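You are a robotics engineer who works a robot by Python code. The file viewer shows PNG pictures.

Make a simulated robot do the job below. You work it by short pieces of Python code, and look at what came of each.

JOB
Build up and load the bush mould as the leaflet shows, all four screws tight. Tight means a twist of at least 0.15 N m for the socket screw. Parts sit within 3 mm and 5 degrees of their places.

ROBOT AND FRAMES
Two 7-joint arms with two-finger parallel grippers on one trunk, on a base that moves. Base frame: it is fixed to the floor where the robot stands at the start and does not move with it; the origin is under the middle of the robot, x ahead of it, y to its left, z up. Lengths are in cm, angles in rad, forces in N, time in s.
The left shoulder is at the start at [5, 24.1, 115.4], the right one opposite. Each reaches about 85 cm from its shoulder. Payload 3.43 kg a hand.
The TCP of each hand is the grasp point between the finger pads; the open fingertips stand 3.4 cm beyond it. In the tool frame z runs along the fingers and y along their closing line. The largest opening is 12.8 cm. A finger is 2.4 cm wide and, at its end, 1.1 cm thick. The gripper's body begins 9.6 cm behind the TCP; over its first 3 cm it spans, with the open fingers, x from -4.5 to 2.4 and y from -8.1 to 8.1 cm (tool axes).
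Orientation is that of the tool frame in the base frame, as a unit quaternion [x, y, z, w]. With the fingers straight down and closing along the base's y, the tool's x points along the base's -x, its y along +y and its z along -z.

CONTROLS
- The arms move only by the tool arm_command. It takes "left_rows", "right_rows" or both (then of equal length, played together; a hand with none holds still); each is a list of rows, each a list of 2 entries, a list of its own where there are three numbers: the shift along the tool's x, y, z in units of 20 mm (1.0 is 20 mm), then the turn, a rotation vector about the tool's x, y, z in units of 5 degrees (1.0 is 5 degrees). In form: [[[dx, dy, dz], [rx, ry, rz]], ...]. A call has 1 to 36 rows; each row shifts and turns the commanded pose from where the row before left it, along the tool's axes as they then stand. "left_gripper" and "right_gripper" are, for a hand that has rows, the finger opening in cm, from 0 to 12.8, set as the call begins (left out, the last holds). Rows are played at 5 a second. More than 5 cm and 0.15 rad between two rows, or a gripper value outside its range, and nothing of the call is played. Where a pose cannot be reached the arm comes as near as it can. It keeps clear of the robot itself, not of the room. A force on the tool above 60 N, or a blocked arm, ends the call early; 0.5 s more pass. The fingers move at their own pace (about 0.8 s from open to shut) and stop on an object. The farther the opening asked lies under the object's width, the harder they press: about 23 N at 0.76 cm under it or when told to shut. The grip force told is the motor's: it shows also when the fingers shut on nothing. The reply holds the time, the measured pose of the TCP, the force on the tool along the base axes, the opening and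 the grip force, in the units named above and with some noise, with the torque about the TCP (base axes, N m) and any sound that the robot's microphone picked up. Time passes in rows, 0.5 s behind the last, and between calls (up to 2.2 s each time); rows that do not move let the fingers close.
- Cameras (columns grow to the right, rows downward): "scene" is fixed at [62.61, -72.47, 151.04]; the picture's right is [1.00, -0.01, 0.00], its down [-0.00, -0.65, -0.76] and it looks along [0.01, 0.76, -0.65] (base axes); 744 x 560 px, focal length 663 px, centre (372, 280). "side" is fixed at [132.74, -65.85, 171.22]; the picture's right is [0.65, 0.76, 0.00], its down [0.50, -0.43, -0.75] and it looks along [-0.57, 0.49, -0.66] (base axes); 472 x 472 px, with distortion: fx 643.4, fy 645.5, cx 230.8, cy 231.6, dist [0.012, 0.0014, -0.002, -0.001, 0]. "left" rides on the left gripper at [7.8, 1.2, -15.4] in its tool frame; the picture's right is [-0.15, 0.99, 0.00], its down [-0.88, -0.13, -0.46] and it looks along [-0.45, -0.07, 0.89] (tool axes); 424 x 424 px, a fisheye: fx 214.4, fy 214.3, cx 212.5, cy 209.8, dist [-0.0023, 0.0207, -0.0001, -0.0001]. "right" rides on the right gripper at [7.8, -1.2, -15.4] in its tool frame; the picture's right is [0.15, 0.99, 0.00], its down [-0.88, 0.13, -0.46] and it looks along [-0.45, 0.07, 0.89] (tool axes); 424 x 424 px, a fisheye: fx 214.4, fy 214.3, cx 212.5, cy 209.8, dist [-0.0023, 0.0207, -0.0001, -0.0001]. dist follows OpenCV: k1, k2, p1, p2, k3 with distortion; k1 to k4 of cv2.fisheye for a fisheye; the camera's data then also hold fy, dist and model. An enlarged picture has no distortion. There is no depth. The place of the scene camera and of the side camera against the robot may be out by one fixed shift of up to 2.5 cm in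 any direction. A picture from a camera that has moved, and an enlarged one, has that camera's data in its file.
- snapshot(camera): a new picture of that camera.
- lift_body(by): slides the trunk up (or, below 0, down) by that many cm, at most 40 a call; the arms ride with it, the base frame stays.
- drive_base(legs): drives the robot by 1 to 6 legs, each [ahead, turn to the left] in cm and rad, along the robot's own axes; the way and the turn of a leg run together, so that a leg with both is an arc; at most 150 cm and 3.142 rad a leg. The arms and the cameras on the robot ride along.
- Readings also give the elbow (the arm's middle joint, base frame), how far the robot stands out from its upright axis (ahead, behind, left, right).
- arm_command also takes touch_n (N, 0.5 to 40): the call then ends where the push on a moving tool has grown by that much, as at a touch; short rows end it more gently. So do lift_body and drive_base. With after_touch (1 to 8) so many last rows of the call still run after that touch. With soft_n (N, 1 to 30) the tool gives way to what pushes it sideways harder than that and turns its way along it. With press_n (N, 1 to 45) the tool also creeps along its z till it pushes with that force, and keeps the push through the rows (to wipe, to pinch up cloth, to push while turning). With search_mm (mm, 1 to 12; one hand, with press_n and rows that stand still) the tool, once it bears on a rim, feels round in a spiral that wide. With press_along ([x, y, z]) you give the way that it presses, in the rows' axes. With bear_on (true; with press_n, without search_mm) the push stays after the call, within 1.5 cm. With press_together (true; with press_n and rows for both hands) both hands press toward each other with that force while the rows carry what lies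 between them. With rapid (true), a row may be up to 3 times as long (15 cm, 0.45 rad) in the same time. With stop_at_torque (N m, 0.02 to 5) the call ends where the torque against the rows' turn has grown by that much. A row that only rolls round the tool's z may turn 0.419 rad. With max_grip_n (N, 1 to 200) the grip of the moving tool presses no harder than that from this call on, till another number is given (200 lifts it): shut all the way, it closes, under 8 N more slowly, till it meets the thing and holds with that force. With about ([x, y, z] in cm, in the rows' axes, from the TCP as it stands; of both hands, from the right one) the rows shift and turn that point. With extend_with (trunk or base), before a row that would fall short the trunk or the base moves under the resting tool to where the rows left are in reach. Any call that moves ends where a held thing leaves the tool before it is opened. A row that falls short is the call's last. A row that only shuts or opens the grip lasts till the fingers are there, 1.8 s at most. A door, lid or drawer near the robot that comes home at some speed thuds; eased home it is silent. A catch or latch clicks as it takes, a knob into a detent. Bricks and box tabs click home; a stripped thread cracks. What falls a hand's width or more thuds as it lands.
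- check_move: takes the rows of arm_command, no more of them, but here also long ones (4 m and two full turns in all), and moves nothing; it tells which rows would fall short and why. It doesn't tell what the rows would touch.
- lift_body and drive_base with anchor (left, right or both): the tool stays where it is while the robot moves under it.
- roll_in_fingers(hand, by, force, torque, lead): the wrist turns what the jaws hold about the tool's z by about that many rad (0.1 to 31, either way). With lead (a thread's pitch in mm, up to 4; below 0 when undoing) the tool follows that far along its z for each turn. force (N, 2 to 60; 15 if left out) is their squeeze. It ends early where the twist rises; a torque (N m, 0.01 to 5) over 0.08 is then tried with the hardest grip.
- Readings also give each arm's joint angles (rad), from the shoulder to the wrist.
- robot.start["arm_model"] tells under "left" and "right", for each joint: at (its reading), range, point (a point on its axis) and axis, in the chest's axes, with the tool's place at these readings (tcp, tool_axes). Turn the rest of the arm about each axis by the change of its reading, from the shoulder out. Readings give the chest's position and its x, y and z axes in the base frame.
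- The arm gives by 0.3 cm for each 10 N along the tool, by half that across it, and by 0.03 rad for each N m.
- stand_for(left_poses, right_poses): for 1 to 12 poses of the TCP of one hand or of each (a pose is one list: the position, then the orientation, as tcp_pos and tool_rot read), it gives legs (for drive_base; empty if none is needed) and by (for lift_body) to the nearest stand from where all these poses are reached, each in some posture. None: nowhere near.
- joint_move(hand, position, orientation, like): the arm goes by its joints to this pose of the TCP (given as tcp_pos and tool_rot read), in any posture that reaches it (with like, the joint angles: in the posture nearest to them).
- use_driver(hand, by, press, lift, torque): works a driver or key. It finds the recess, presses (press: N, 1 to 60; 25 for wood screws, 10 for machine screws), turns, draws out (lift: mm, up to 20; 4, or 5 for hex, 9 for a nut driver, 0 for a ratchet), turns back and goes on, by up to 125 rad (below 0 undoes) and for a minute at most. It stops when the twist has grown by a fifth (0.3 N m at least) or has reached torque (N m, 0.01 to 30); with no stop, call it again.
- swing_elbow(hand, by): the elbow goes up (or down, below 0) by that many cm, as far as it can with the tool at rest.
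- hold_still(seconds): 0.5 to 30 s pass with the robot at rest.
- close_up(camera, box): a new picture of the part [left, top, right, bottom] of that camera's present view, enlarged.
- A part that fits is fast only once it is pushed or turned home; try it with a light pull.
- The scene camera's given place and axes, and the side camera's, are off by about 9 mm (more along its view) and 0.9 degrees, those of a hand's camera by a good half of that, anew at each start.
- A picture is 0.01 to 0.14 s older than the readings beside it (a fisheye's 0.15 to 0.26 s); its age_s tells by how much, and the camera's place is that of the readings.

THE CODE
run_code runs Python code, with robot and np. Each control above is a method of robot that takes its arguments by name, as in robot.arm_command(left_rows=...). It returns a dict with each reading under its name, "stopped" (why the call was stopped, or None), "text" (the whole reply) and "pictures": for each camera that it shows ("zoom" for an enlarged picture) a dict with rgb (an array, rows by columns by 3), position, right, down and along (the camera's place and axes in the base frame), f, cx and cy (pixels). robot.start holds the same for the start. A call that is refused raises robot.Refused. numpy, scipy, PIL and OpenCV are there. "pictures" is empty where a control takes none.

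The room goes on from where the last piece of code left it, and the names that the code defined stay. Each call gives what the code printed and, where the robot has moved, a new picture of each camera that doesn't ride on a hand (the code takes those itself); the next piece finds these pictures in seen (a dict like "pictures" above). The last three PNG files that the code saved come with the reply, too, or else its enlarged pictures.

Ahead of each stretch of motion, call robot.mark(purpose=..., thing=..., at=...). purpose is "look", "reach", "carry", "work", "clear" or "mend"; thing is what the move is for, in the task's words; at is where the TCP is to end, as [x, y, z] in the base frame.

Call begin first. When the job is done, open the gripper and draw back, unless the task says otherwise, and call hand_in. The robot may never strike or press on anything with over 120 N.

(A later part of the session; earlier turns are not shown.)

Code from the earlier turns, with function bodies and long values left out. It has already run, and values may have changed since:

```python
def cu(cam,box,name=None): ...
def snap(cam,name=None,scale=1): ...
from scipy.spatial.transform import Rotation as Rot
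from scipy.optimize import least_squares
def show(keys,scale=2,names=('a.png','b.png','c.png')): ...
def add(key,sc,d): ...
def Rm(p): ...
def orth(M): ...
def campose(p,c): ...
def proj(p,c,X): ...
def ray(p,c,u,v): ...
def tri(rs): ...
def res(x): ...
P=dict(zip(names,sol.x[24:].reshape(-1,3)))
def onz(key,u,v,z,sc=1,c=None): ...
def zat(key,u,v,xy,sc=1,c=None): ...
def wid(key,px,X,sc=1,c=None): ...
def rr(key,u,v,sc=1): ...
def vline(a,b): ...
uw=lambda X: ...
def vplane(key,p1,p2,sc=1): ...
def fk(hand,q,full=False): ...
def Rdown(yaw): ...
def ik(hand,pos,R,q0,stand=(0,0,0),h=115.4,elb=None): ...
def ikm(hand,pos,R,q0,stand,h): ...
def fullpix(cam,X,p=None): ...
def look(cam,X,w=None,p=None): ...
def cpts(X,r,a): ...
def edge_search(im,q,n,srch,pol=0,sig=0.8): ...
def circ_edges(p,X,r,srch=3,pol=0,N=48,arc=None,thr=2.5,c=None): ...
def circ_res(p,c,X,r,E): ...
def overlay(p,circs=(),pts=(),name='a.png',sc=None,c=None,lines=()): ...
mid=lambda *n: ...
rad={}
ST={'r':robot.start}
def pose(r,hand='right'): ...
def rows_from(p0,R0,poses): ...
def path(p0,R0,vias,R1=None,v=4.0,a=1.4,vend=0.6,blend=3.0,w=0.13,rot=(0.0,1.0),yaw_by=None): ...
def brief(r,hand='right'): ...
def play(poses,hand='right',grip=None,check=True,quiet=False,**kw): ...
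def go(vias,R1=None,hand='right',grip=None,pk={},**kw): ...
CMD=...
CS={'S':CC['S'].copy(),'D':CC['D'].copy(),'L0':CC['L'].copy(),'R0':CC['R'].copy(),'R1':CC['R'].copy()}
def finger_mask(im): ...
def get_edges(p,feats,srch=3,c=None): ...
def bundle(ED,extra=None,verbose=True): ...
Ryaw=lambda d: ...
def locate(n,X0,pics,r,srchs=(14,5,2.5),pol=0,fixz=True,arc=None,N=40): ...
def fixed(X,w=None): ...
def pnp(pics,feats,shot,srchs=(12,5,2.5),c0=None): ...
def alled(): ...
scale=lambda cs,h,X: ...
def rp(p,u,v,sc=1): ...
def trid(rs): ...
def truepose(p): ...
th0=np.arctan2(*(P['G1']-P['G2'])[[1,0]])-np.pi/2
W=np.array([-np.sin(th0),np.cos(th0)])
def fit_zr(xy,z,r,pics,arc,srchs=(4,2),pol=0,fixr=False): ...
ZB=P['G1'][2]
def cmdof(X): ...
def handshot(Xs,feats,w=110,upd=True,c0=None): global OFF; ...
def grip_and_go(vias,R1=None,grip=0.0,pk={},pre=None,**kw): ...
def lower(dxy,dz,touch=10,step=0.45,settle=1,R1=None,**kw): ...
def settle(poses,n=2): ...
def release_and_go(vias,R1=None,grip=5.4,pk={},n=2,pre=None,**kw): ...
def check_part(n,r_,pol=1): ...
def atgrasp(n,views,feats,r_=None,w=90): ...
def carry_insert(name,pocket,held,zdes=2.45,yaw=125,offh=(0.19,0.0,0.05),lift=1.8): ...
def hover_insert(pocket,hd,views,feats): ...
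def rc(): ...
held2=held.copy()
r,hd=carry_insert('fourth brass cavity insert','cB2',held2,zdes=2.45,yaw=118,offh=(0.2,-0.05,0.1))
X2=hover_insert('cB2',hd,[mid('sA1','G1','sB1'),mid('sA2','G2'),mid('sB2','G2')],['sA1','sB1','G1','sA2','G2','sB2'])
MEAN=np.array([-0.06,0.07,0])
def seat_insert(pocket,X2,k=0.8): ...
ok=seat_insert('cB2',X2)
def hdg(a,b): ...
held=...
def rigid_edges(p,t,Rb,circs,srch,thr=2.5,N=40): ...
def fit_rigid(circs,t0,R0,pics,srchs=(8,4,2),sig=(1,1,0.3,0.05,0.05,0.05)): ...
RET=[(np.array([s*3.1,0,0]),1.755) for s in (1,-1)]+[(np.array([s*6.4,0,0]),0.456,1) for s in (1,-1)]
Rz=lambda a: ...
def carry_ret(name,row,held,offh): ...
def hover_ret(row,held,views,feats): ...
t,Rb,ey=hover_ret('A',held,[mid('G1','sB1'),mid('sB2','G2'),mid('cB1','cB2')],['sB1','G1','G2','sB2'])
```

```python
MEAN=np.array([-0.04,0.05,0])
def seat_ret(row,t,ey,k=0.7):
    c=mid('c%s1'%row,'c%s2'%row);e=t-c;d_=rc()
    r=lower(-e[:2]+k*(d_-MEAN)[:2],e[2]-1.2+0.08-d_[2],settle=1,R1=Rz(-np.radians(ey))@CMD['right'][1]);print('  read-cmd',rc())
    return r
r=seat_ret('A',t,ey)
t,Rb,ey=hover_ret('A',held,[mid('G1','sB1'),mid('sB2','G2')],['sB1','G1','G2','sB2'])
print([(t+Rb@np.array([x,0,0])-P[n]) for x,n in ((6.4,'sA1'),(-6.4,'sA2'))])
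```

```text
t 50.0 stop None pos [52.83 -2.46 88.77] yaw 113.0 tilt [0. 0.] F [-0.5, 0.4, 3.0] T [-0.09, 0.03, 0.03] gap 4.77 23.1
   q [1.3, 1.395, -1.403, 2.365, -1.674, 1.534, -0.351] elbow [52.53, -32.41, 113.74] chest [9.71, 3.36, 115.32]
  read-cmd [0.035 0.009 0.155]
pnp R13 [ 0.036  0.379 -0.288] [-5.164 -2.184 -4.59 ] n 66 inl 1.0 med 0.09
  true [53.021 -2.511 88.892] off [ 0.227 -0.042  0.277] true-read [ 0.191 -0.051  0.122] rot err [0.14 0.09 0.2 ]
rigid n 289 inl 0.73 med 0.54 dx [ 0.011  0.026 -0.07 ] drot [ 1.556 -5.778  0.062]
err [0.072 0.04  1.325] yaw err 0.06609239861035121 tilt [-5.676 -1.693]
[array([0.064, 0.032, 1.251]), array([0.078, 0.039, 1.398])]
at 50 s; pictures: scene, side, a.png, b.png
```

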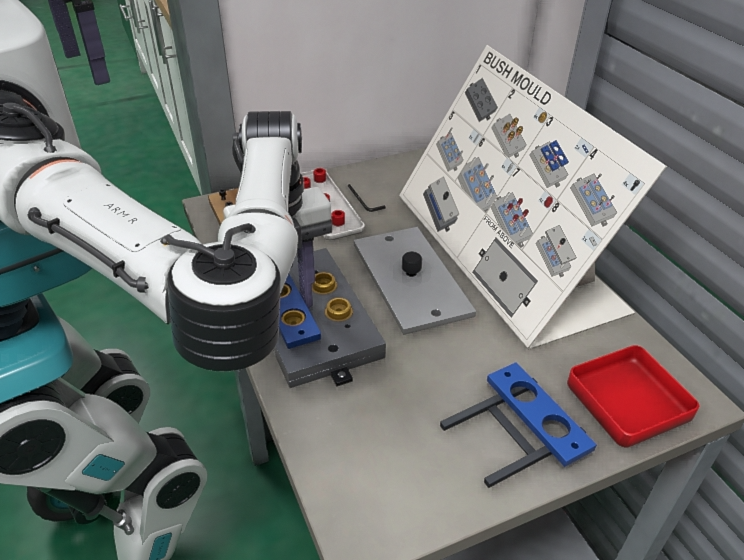

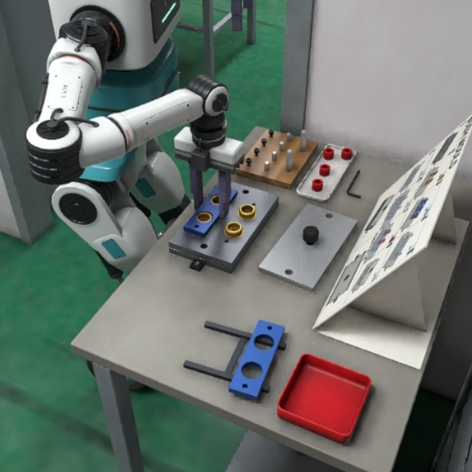

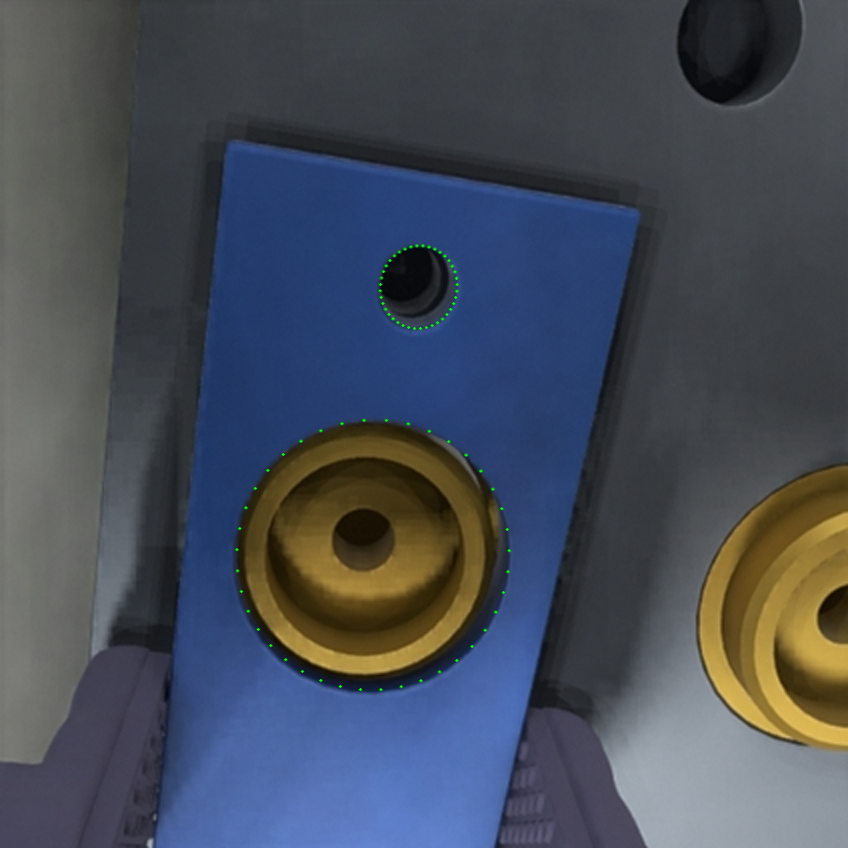

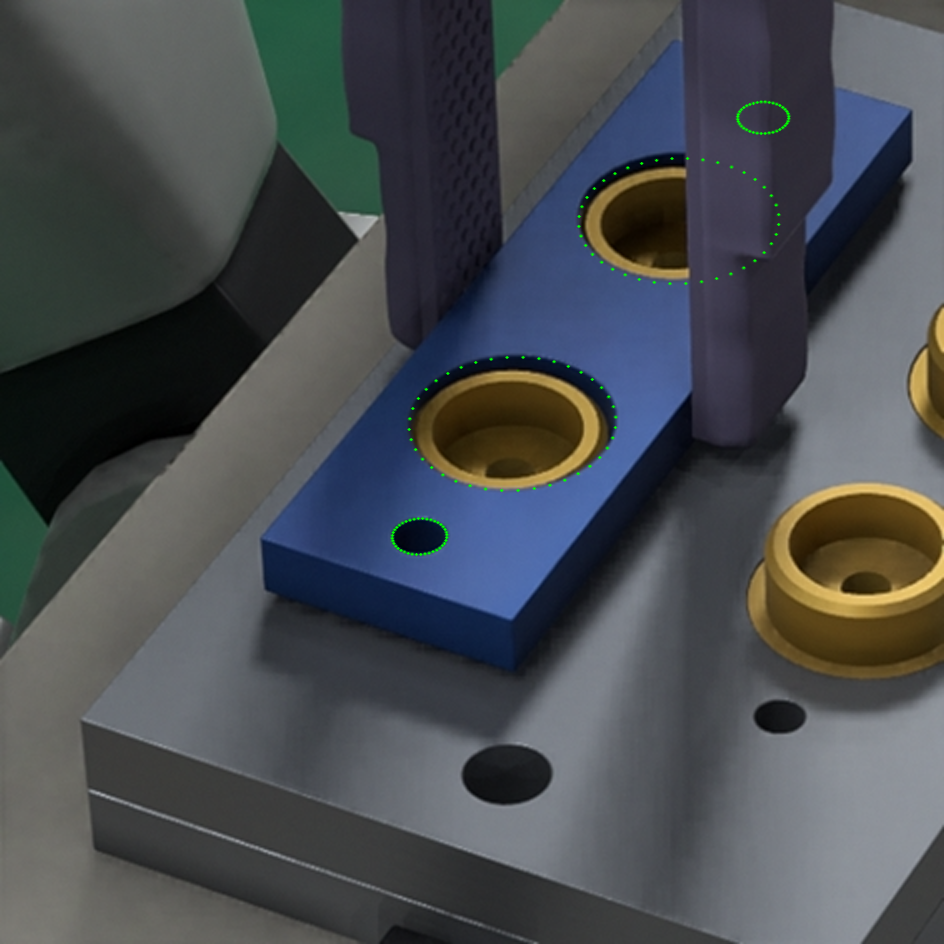

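```python
T=np.array([53.021,-2.511,88.892]);cA_=mid('cA1','cA2')
d2=fixed(cA_+np.r_[-W*5.5,1.2]);d1=fixed(cA_+np.r_[W*5.5,1.2])
def box_lines(t,Rb,L=7.6,Wd=2.4,H=1.2):
    c=[t+Rb@np.array([a*L,b*Wd,0]) for a,b in ((1,1),(1,-1),(-1,-1),(-1,1))];lo=[x-Rb[:,2]*H for x in c]
    return [(c[i],c[(i+1)%4]) for i in range(4)]+[(lo[i],lo[(i+1)%4]) for i in range(4)]
tt=np.r_[cA_[:2]+[0.07,0.04],ZB+1.2];R90=Rz(th0+np.pi/2)
overlay(d2[1],lines=box_lines(tt,R90),name='a.png',sc=2.5);overlay(d2[0],lines=box_lines(tt,R90),name='b.png',sc=2)
cB_=mid('Bh1','Bh2');overlay(fixed(P['Bh2'])[1],lines=box_lines(cB_,Rz(th0+np.radians(95.7))),name='c.png',sc=2.5)
print(ST['r']['right_force'])
```

```text
[-0.5, 0.4, 3.0]
at 50 s; pictures: a.png, b.png, c.png
```

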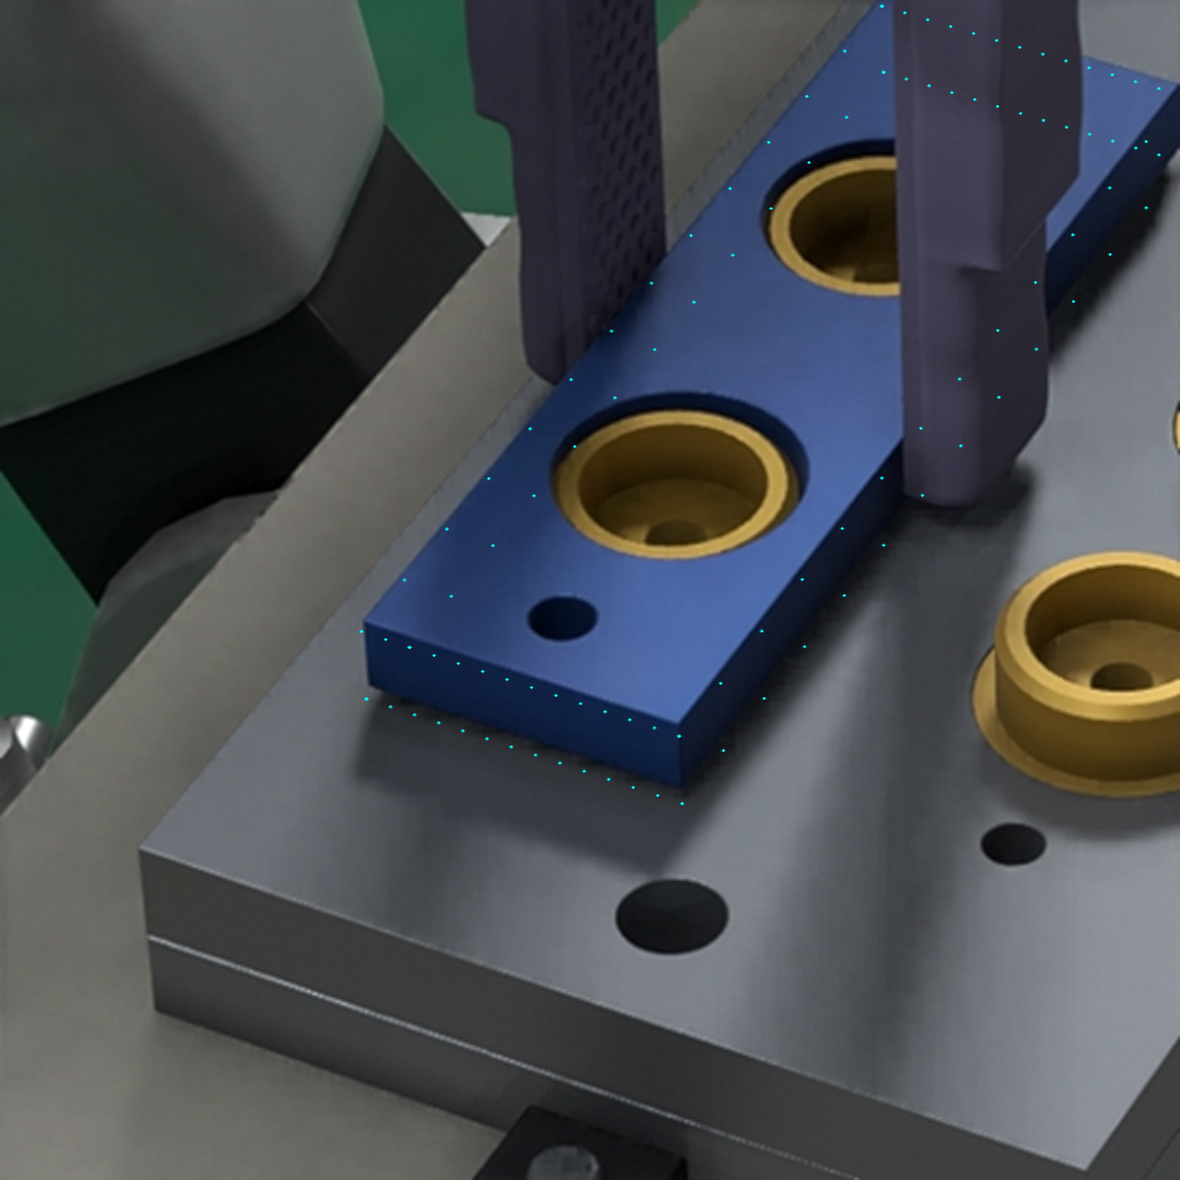

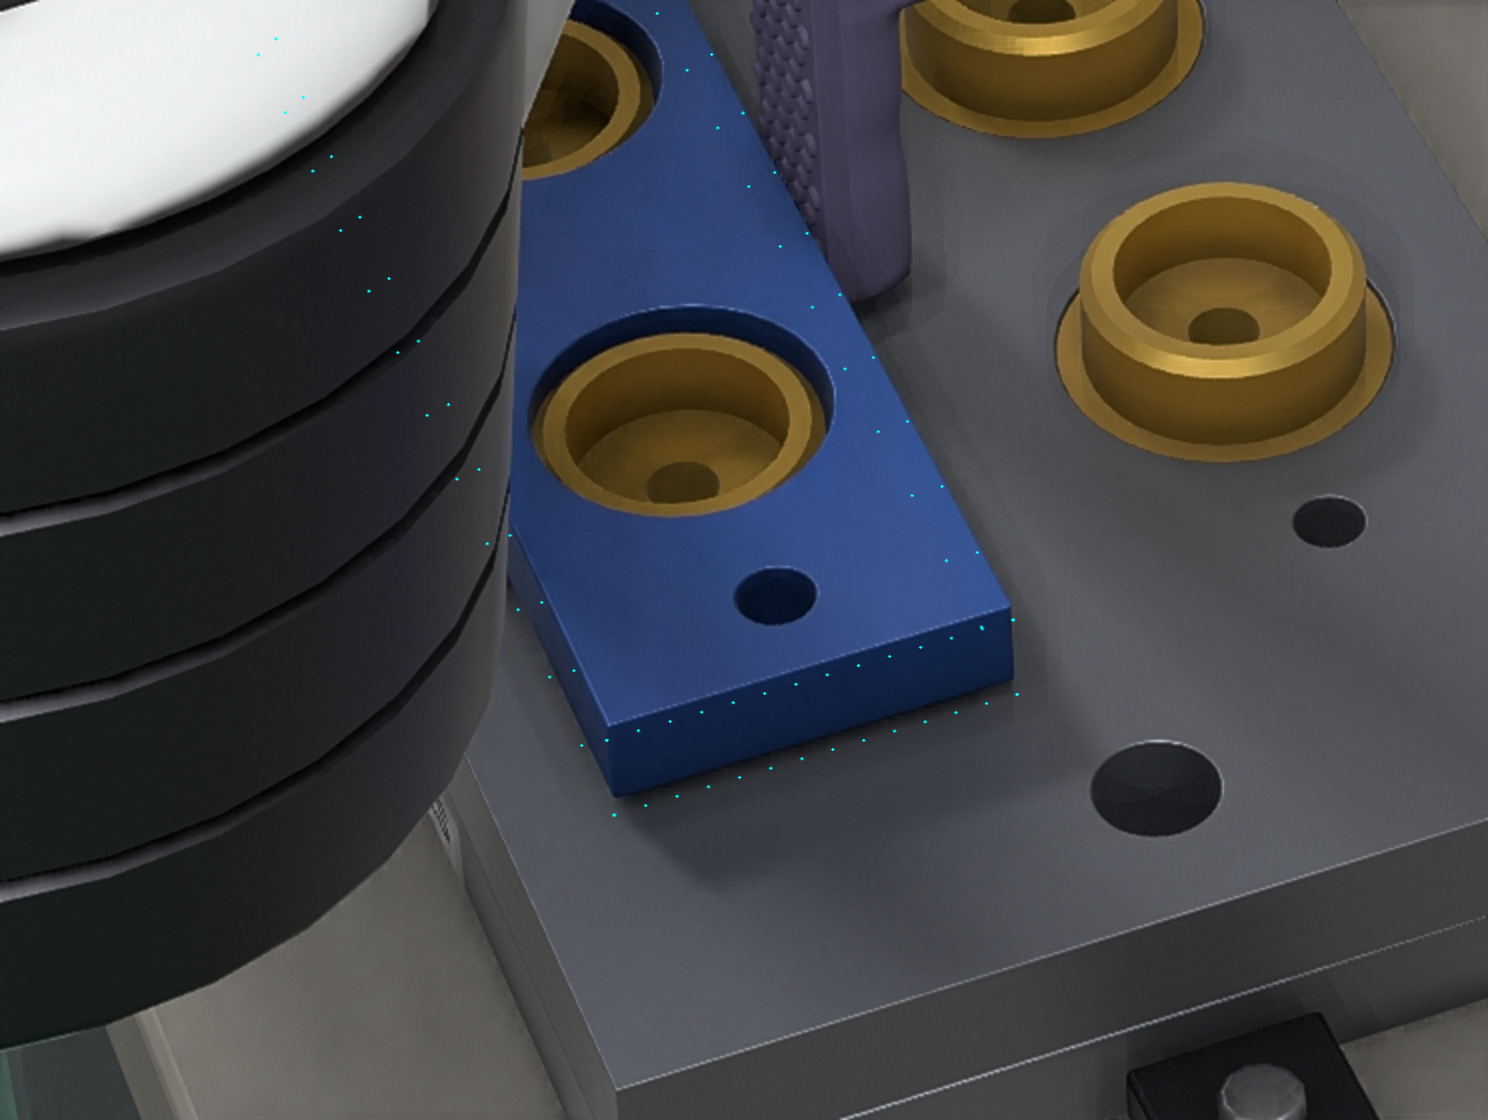

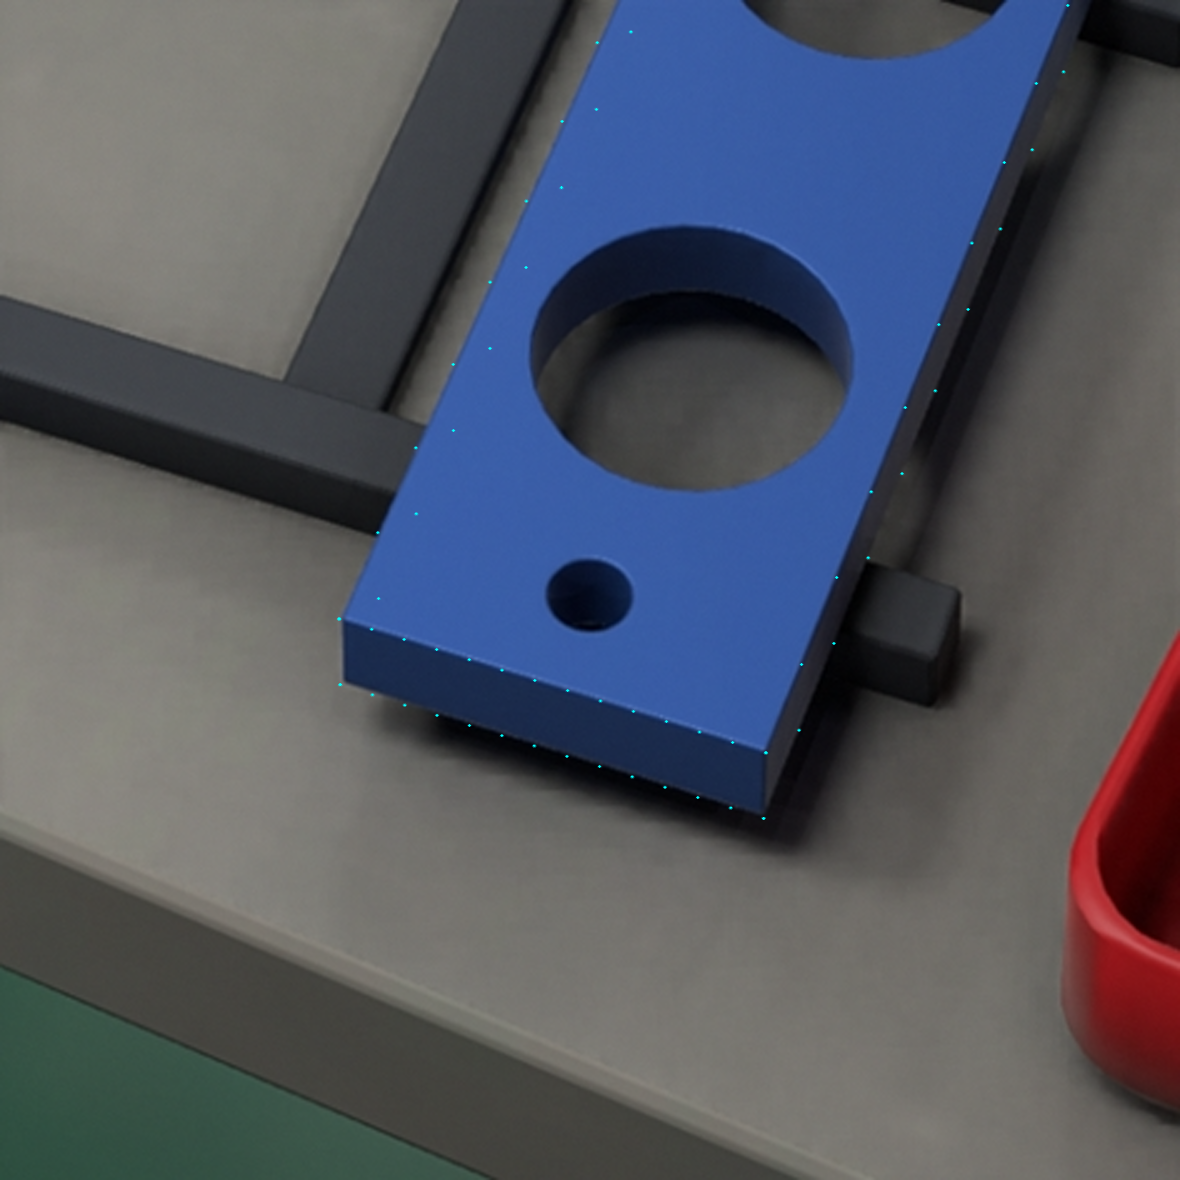

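```python
p0,R0=CMD['right']
r=play([(p0+[-0.07,-0.04,0],R0),(p0+[-0.07,-0.04,-0.1],R0),(p0+[-0.07,-0.04,-0.2],R0),(p0+[-0.07,-0.04,-0.2],R0)],touch_n=10);print(rc())
def line_edges(p,A,B,srch,N=30,thr=2.5):
    c=CS[p['shot']];X=np.linspace(A,B,N+4)[2:-2];q=proj(p,c,X);t=q[-1]-q[0];t/=np.linalg.norm(t);n=np.tile([t[1],-t[0]],(N,1))
    d,b,ok=edge_search(p['rgb'],q,n,srch);ok&=b>thr
    return X[ok],(q+d[:,None]*n)[ok],n[ok]
def ret_pose(row,z0=None,extra=()):
    c=mid('c%s1'%row,'c%s2'%row);t0=np.r_[c[:2],z0 or ZB+1.16];R90=Rz(th0+np.pi/2)
    pics=fixed(t0+np.r_[-W*4.5,0])+fixed(t0+np.r_[W*4.5,0])+list(extra);x=np.zeros(4)
    segs=[(np.array([a,b,0.]),np.array([cc,d,0.])) for a,b,cc,d in ((-7.57,-2.39,-7.57,2.39),(7.57,-2.39,7.57,2.39),(-7.57,-2.39,7.57,-2.39),(-7.57,2.39,7.57,2.39))]
    for sr in (7,3,2):
        Rb=Rz(x[3])@R90;t=t0+x[:3];Es=[e for p in pics for e in rigid_edges(p,t,Rb,RET[2:],sr)]
        for p in pics:
            for A,B in segs:
                X,q,n=line_edges(p,t+Rb@A,t+Rb@B,sr)
                if len(X)>3: Es.append((p,(X-t)@Rb,q,n))
        f=lambda x:np.concatenate([((proj(p,CS[p['shot']],loc@(Rz(x[3])@R90).T+t0+x[:3])-q)*n).sum(1) for p,loc,q,n in Es])
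        s=least_squares(f,x,loss='cauchy',f_scale=0.7,x_scale=[1,1,1,.1]);x=s.x
    Rb=Rz(x[3])@R90;t=t0+x[:3];e=np.abs(s.fun)
    print('ret',row,'inl',(e<1).mean().round(2),'offset',x[:2],'height',(t[2]-ZB).round(3),'yaw',np.degrees(x[3]).round(2),'holes',[(t+Rb@np.array([xx,0,0])-P['s%s%d'%(row,i)])[:2] for xx,i in ((6.4,1),(-6.4,2))])
    overlay(pics[0],[(t+Rb@ci[0],ci[1]) for ci in RET],lines=box_lines(t,Rb,7.57,2.39,1.16),name='a.png');overlay(pics[1],[(t+Rb@ci[0],ci[1]) for ci in RET],lines=box_lines(t,Rb,7.57,2.39,1.16),name='b.png')
    return t,Rb
tA,RA=ret_pose('A')
```

```text
t 51.0 stop None pos [52.79 -2.47 88.77] yaw 112.84 tilt [0.22 0.13] F [1.1, 1.4, 8.2] T [-0.14, -0.02, 0.06] gap 4.77 23.1
   q [1.299, 1.396, -1.403, 2.372, -1.679, 1.532, -0.347] elbow [52.41, -32.42, 114.01] chest [9.7, 3.38, 115.32]
[0.065 0.039 0.355]
ret A inl 0.97 offset [0.04  0.033] height 1.404 yaw 0.1 holes [array([0.028, 0.025]), array([0.049, 0.033])]
at 51 s; pictures: scene, side, a.png, b.png
```

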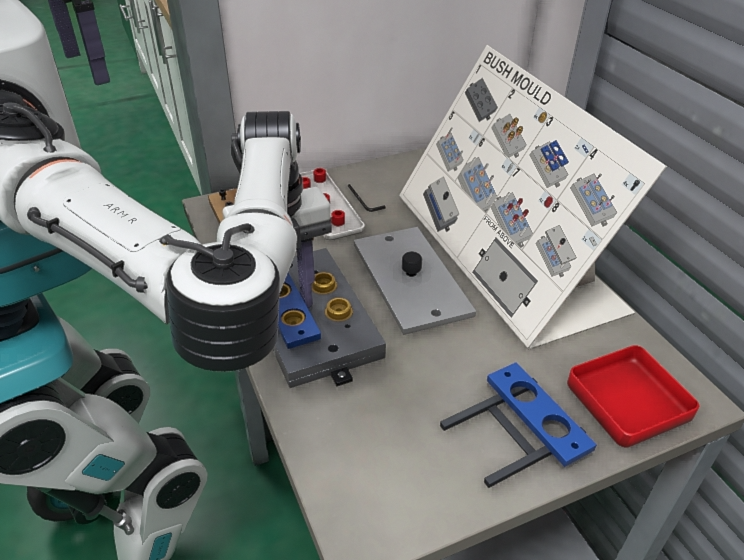

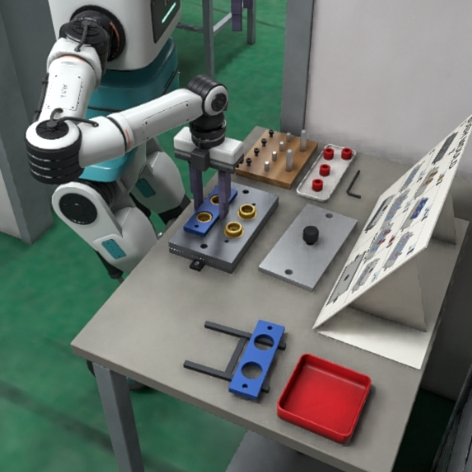

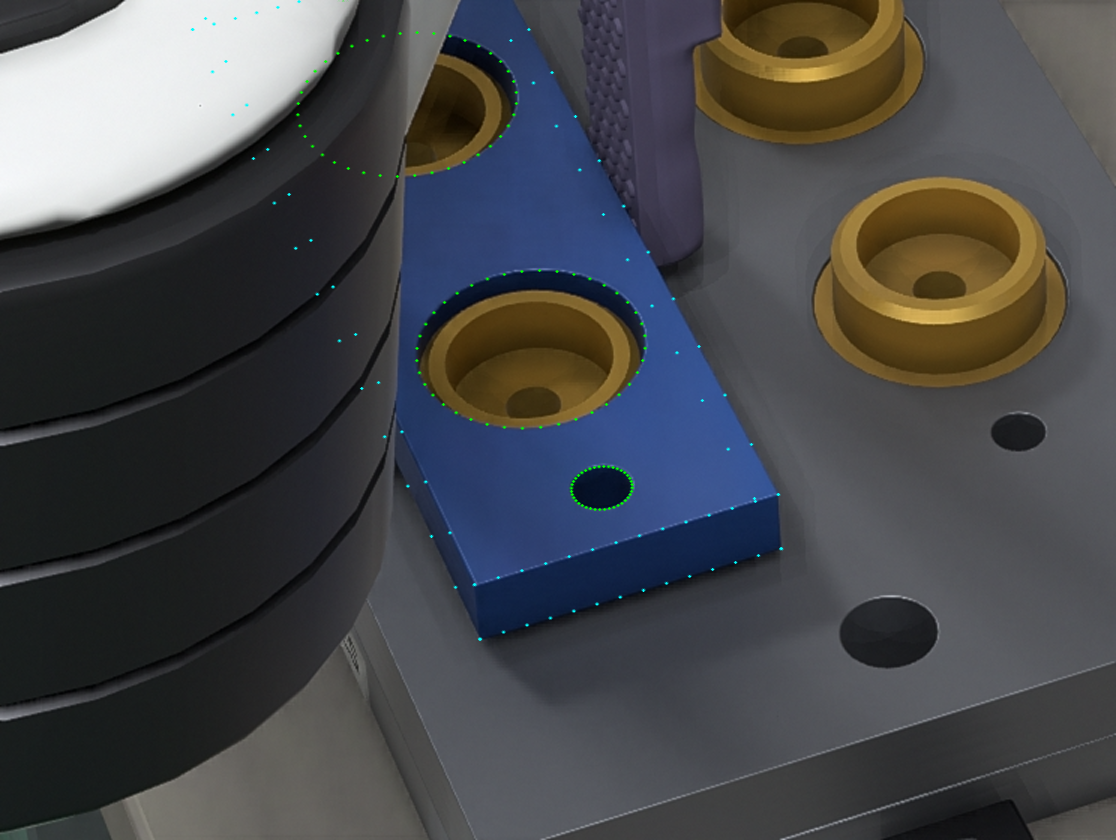

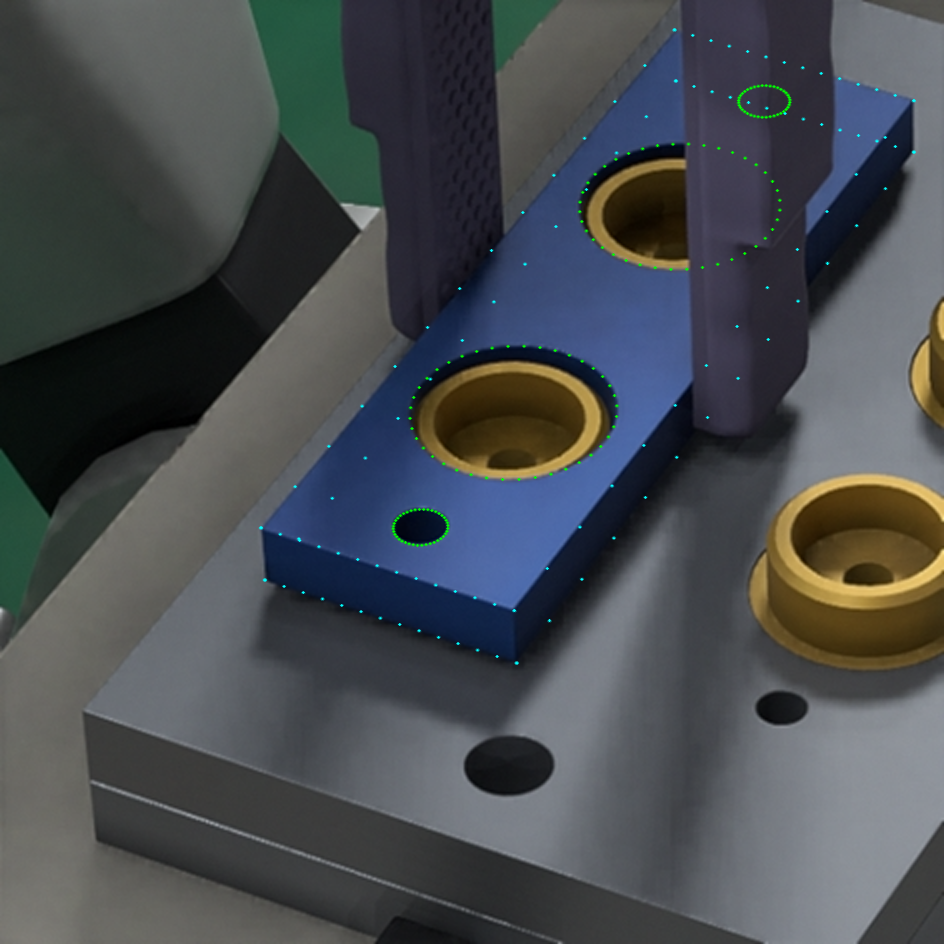

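```python
Xr=onz('S_ret',275,470,82.9,c=CS['S']);a,b=fixed(Xr)
show([a,b]);lowv=look('left',P['Bh2'],w=60) if False else None
ra,rb=a,b
```

```text
at 51 s; pictures: a.png, b.png
```

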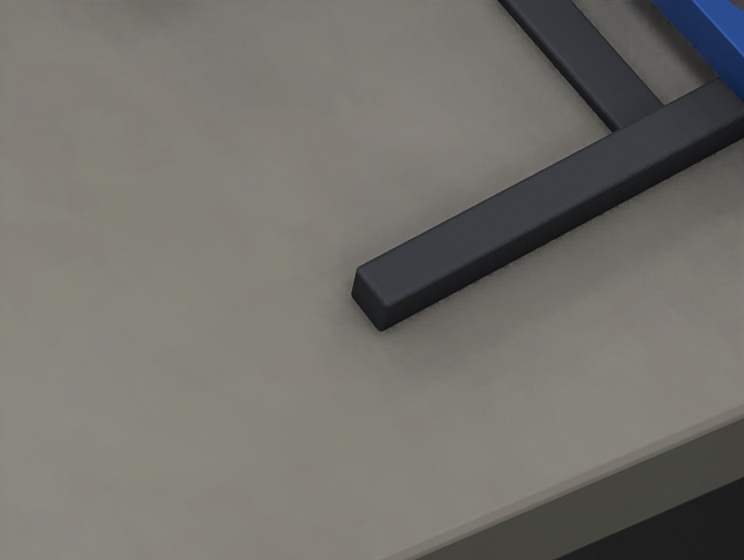

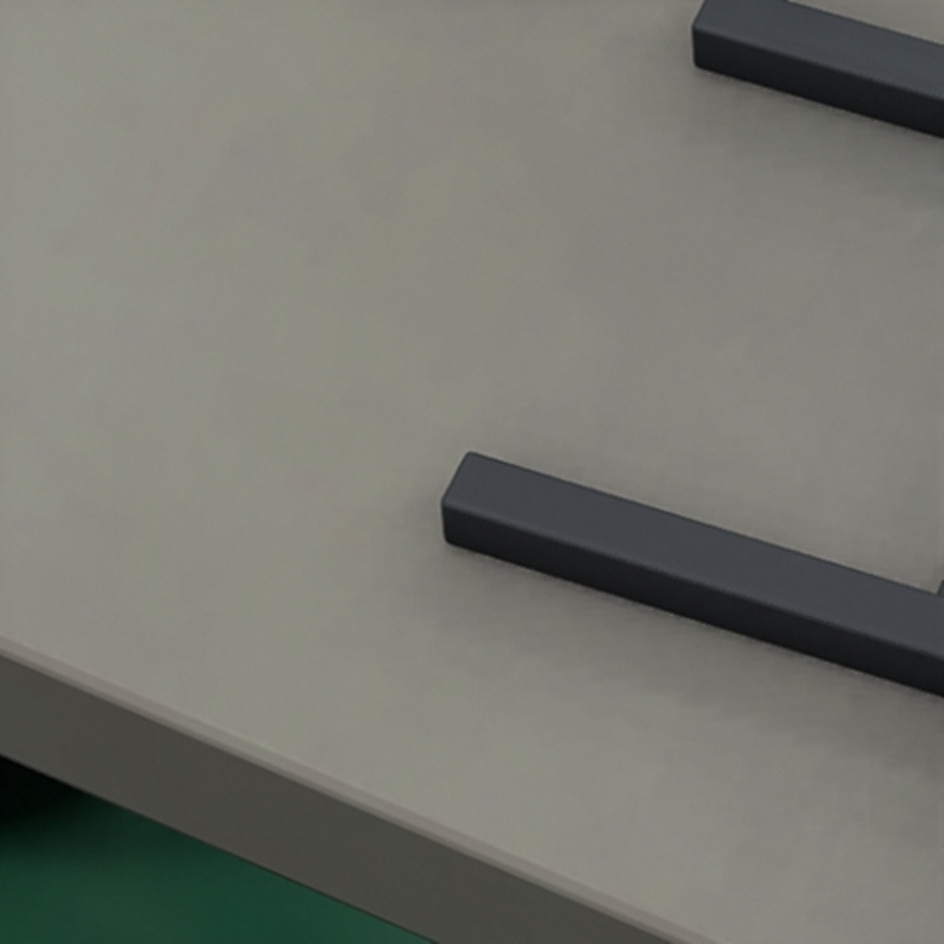

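```python
print(trid([rp(ra,358,266),rp(rb,468,452,2)]),trid([rp(ra,386,306),rp(rb,442,502,2)]),trid([rp(ra,382,331),rp(rb,445,542,2)]),P['Bh2'][2])
e=fixed(P['Bh2']+np.r_[-W*1.0,-0.8],w=40);show(e)
```

```text
(array([ 77.907, -28.755,  83.058]), [0.017, 0.017]) (array([ 78.328, -29.562,  83.001]), [0.013, 0.013]) (array([ 78.359, -29.586,  82.154]), [0.001, 0.001]) 84.23770378528133
at 51 s; pictures: a.png, b.png
```

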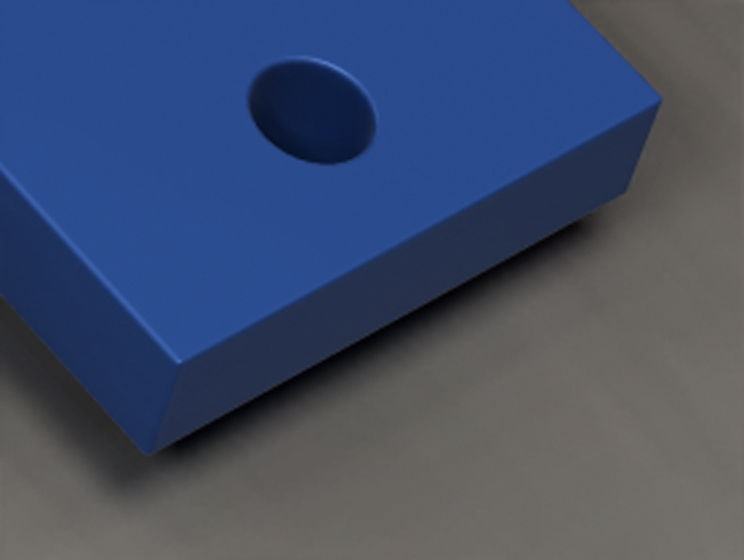

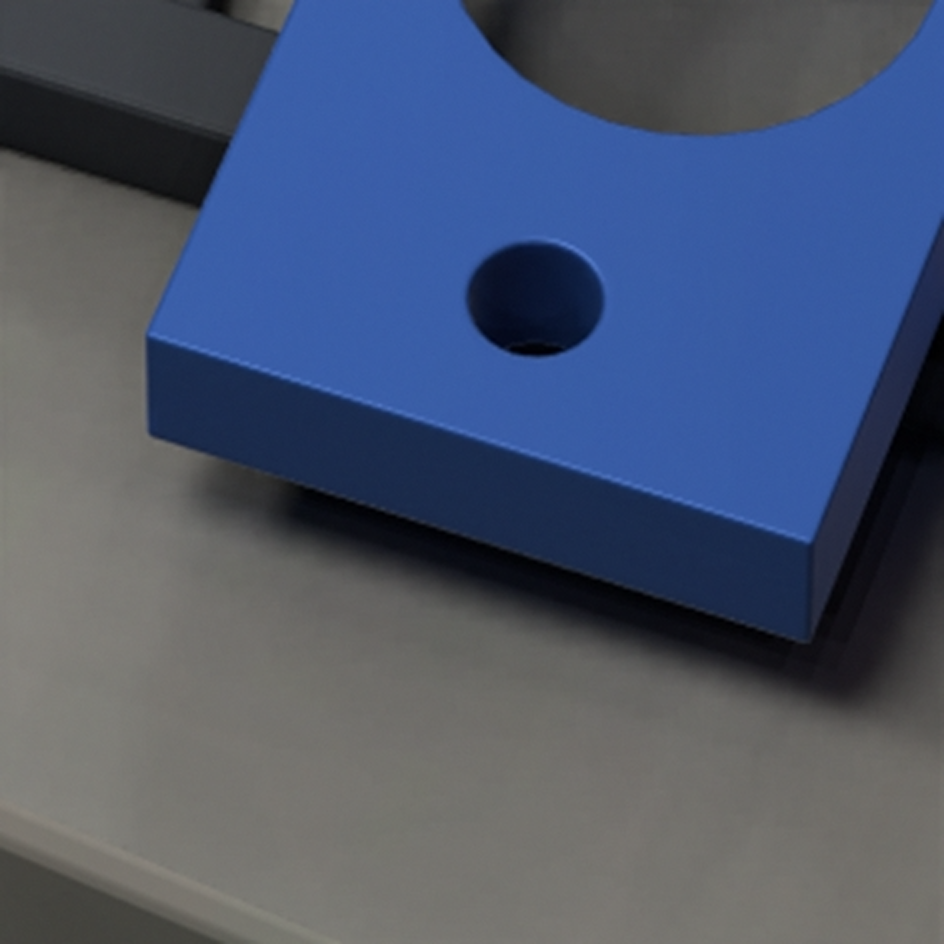

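```python
p,sh,pics,T,R=handshot([mid('G1','sB1'),mid('sB2','G2')],['sB1','G1','G2','sB2'])
INS=[(np.zeros(3),1.294,1),(np.array([0,0,-0.99]),0.423,1)]
zz={}
for n in ['cA1','cA2','cB1','cB2']:
    X=np.r_[P[n][:2],86.26];z=look('right',X,w=70,p=p);z['shot']=sh;zz[n]=z
    t_,R_=fit_rigid(INS,X,np.eye(3),[z]+fixed(X),srchs=(4,2),sig=(1,1,1,0.2,0.2,0.001));print(n,t_-P[n],'tilt',np.degrees(R_[:2,2]))
show([zz['cA1'],zz['cA2']])
pl=snap('left');zl=look('left',cA_+[0,0,1],w=50,p=pl);show([zl],names=['c.png'])
```

```text
pnp R14 [ 0.09   0.258 -0.23 ] [-5.095 -2.058 -6.06 ] n 68 inl 0.97 med 0.09
  true [52.985 -2.502 88.885] off [0.26  0.007 0.47 ] true-read [ 0.195 -0.032  0.115] rot err [ 0.08 -0.23  0.15]
rigid n 129 inl 0.96 med 0.18 dx [-0.023 -0.008 -0.02 ] drot [0.016 0.015 0.   ]
cA1 [-0.023 -0.008  1.206] tilt [ 0.015 -0.016]
rigid n 216 inl 0.97 med 0.15 dx [ 0.004 -0.015 -0.016] drot [-0.102 -0.163  0.   ]
cA2 [ 0.004 -0.015  1.21 ] tilt [-0.163  0.102]
rigid n 216 inl 0.97 med 0.14 dx [-0.008  0.01  -0.023] drot [-0.194 -0.069 -0.   ]
cB1 [-0.008  0.01   1.203] tilt [-0.069  0.194]
rigid n 147 inl 0.98 med 0.08 dx [-0.008 -0.018 -0.017] drot [-0.188 -0.145 -0.   ]
cB2 [-0.008 -0.018  1.21 ] tilt [-0.145  0.188]
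at 51 s; pictures: a.png, b.png, c.png
```

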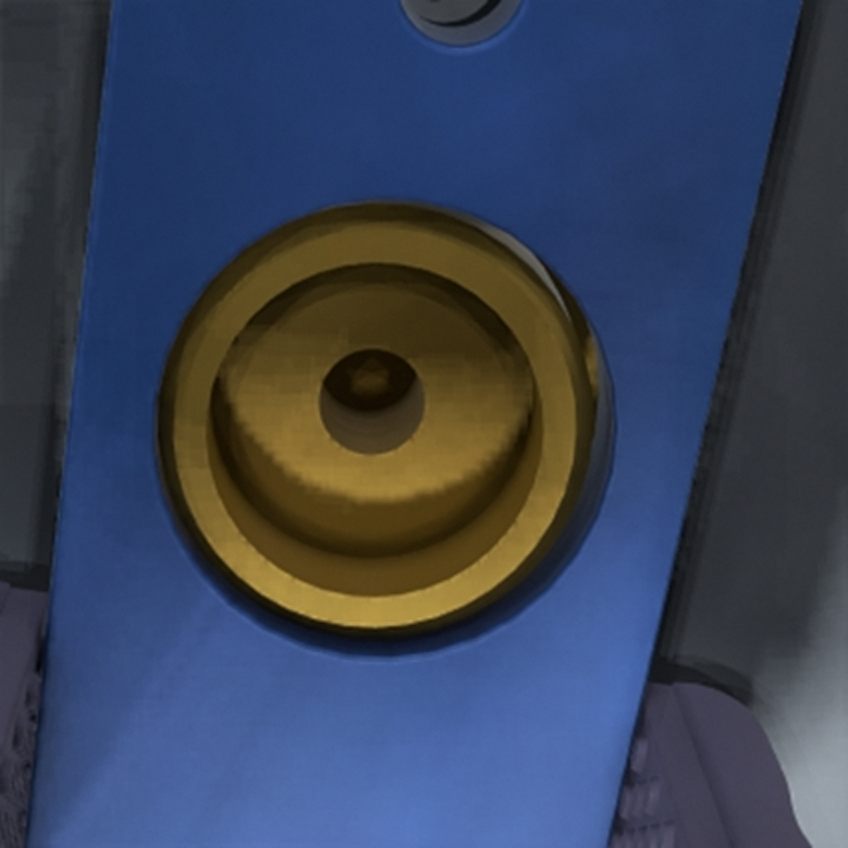

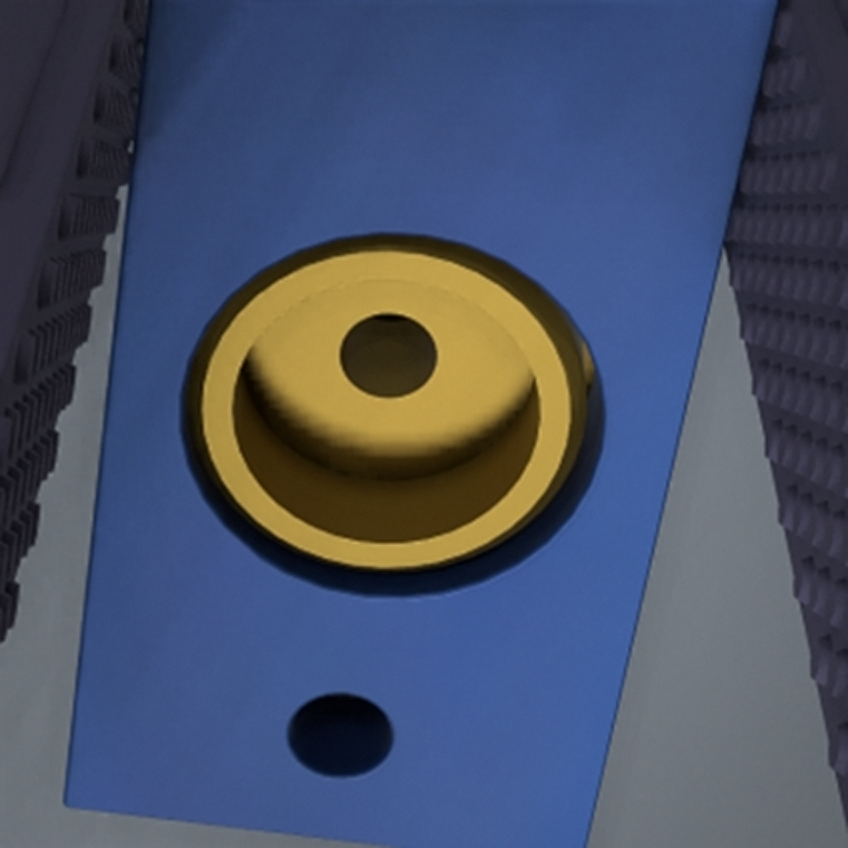

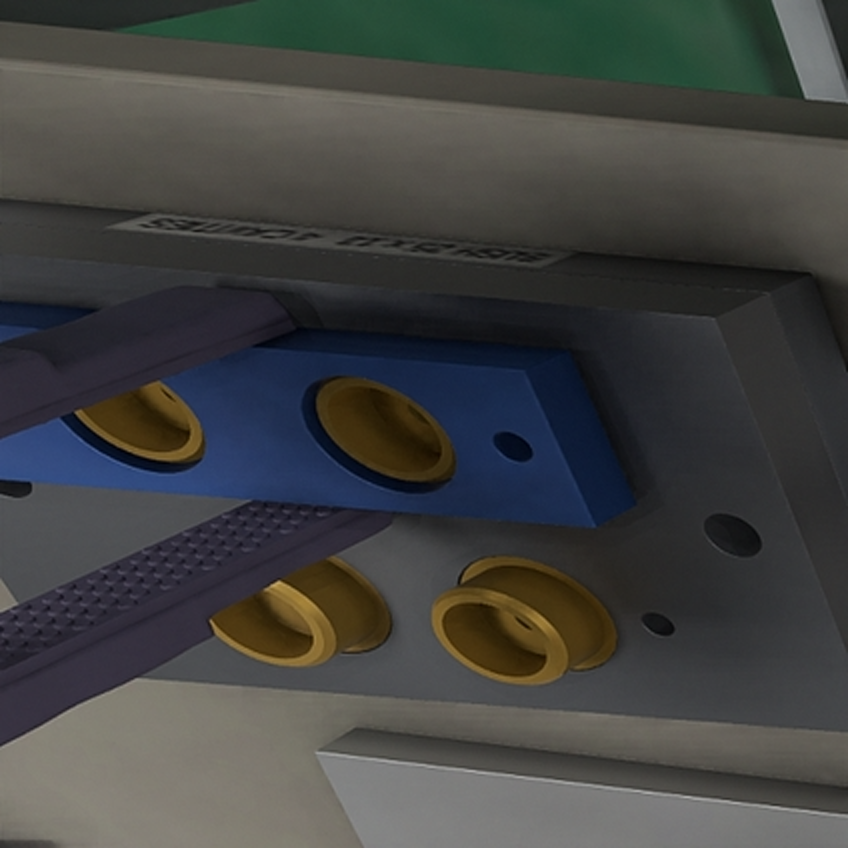

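```python
p0,R0=CMD['right'];robot.mark(purpose='mend',thing='first blue retainer plate down onto the base',at=list(map(float,p0)))
b=p0+[0.005,0.02,0]
r=play([(b+[0,0,0.3],R0),(b+[0,0,0.5],R0),(b+[0,0,0.5],R0),(b+[0,0,0.25],R0),(b+[0,0,0.0],R0),(b+[0,0,0.0],R0)]);print(rc())
tA,RA=ret_pose('A')
```

```text
t 52.3 stop None pos [52.69 -2.48 88.86] yaw 112.84 tilt [0.29 0.22] F [-0.1, -2.1, 7.0] T [-0.08, -0.11, -0.05] gap 4.77 22.5
   q [1.295, 1.4, -1.401, 2.377, -1.682, 1.531, -0.342] elbow [52.39, -32.51, 113.63] chest [9.67, 3.3, 115.35]
[-0.04   0.009  0.445]
ret A inl 0.97 offset [-0.083 -0.035] height 1.388 yaw 0.04 holes [array([-0.089, -0.042]), array([-0.08 , -0.038])]
at 52 s; pictures: scene, side, a.png, b.png
```

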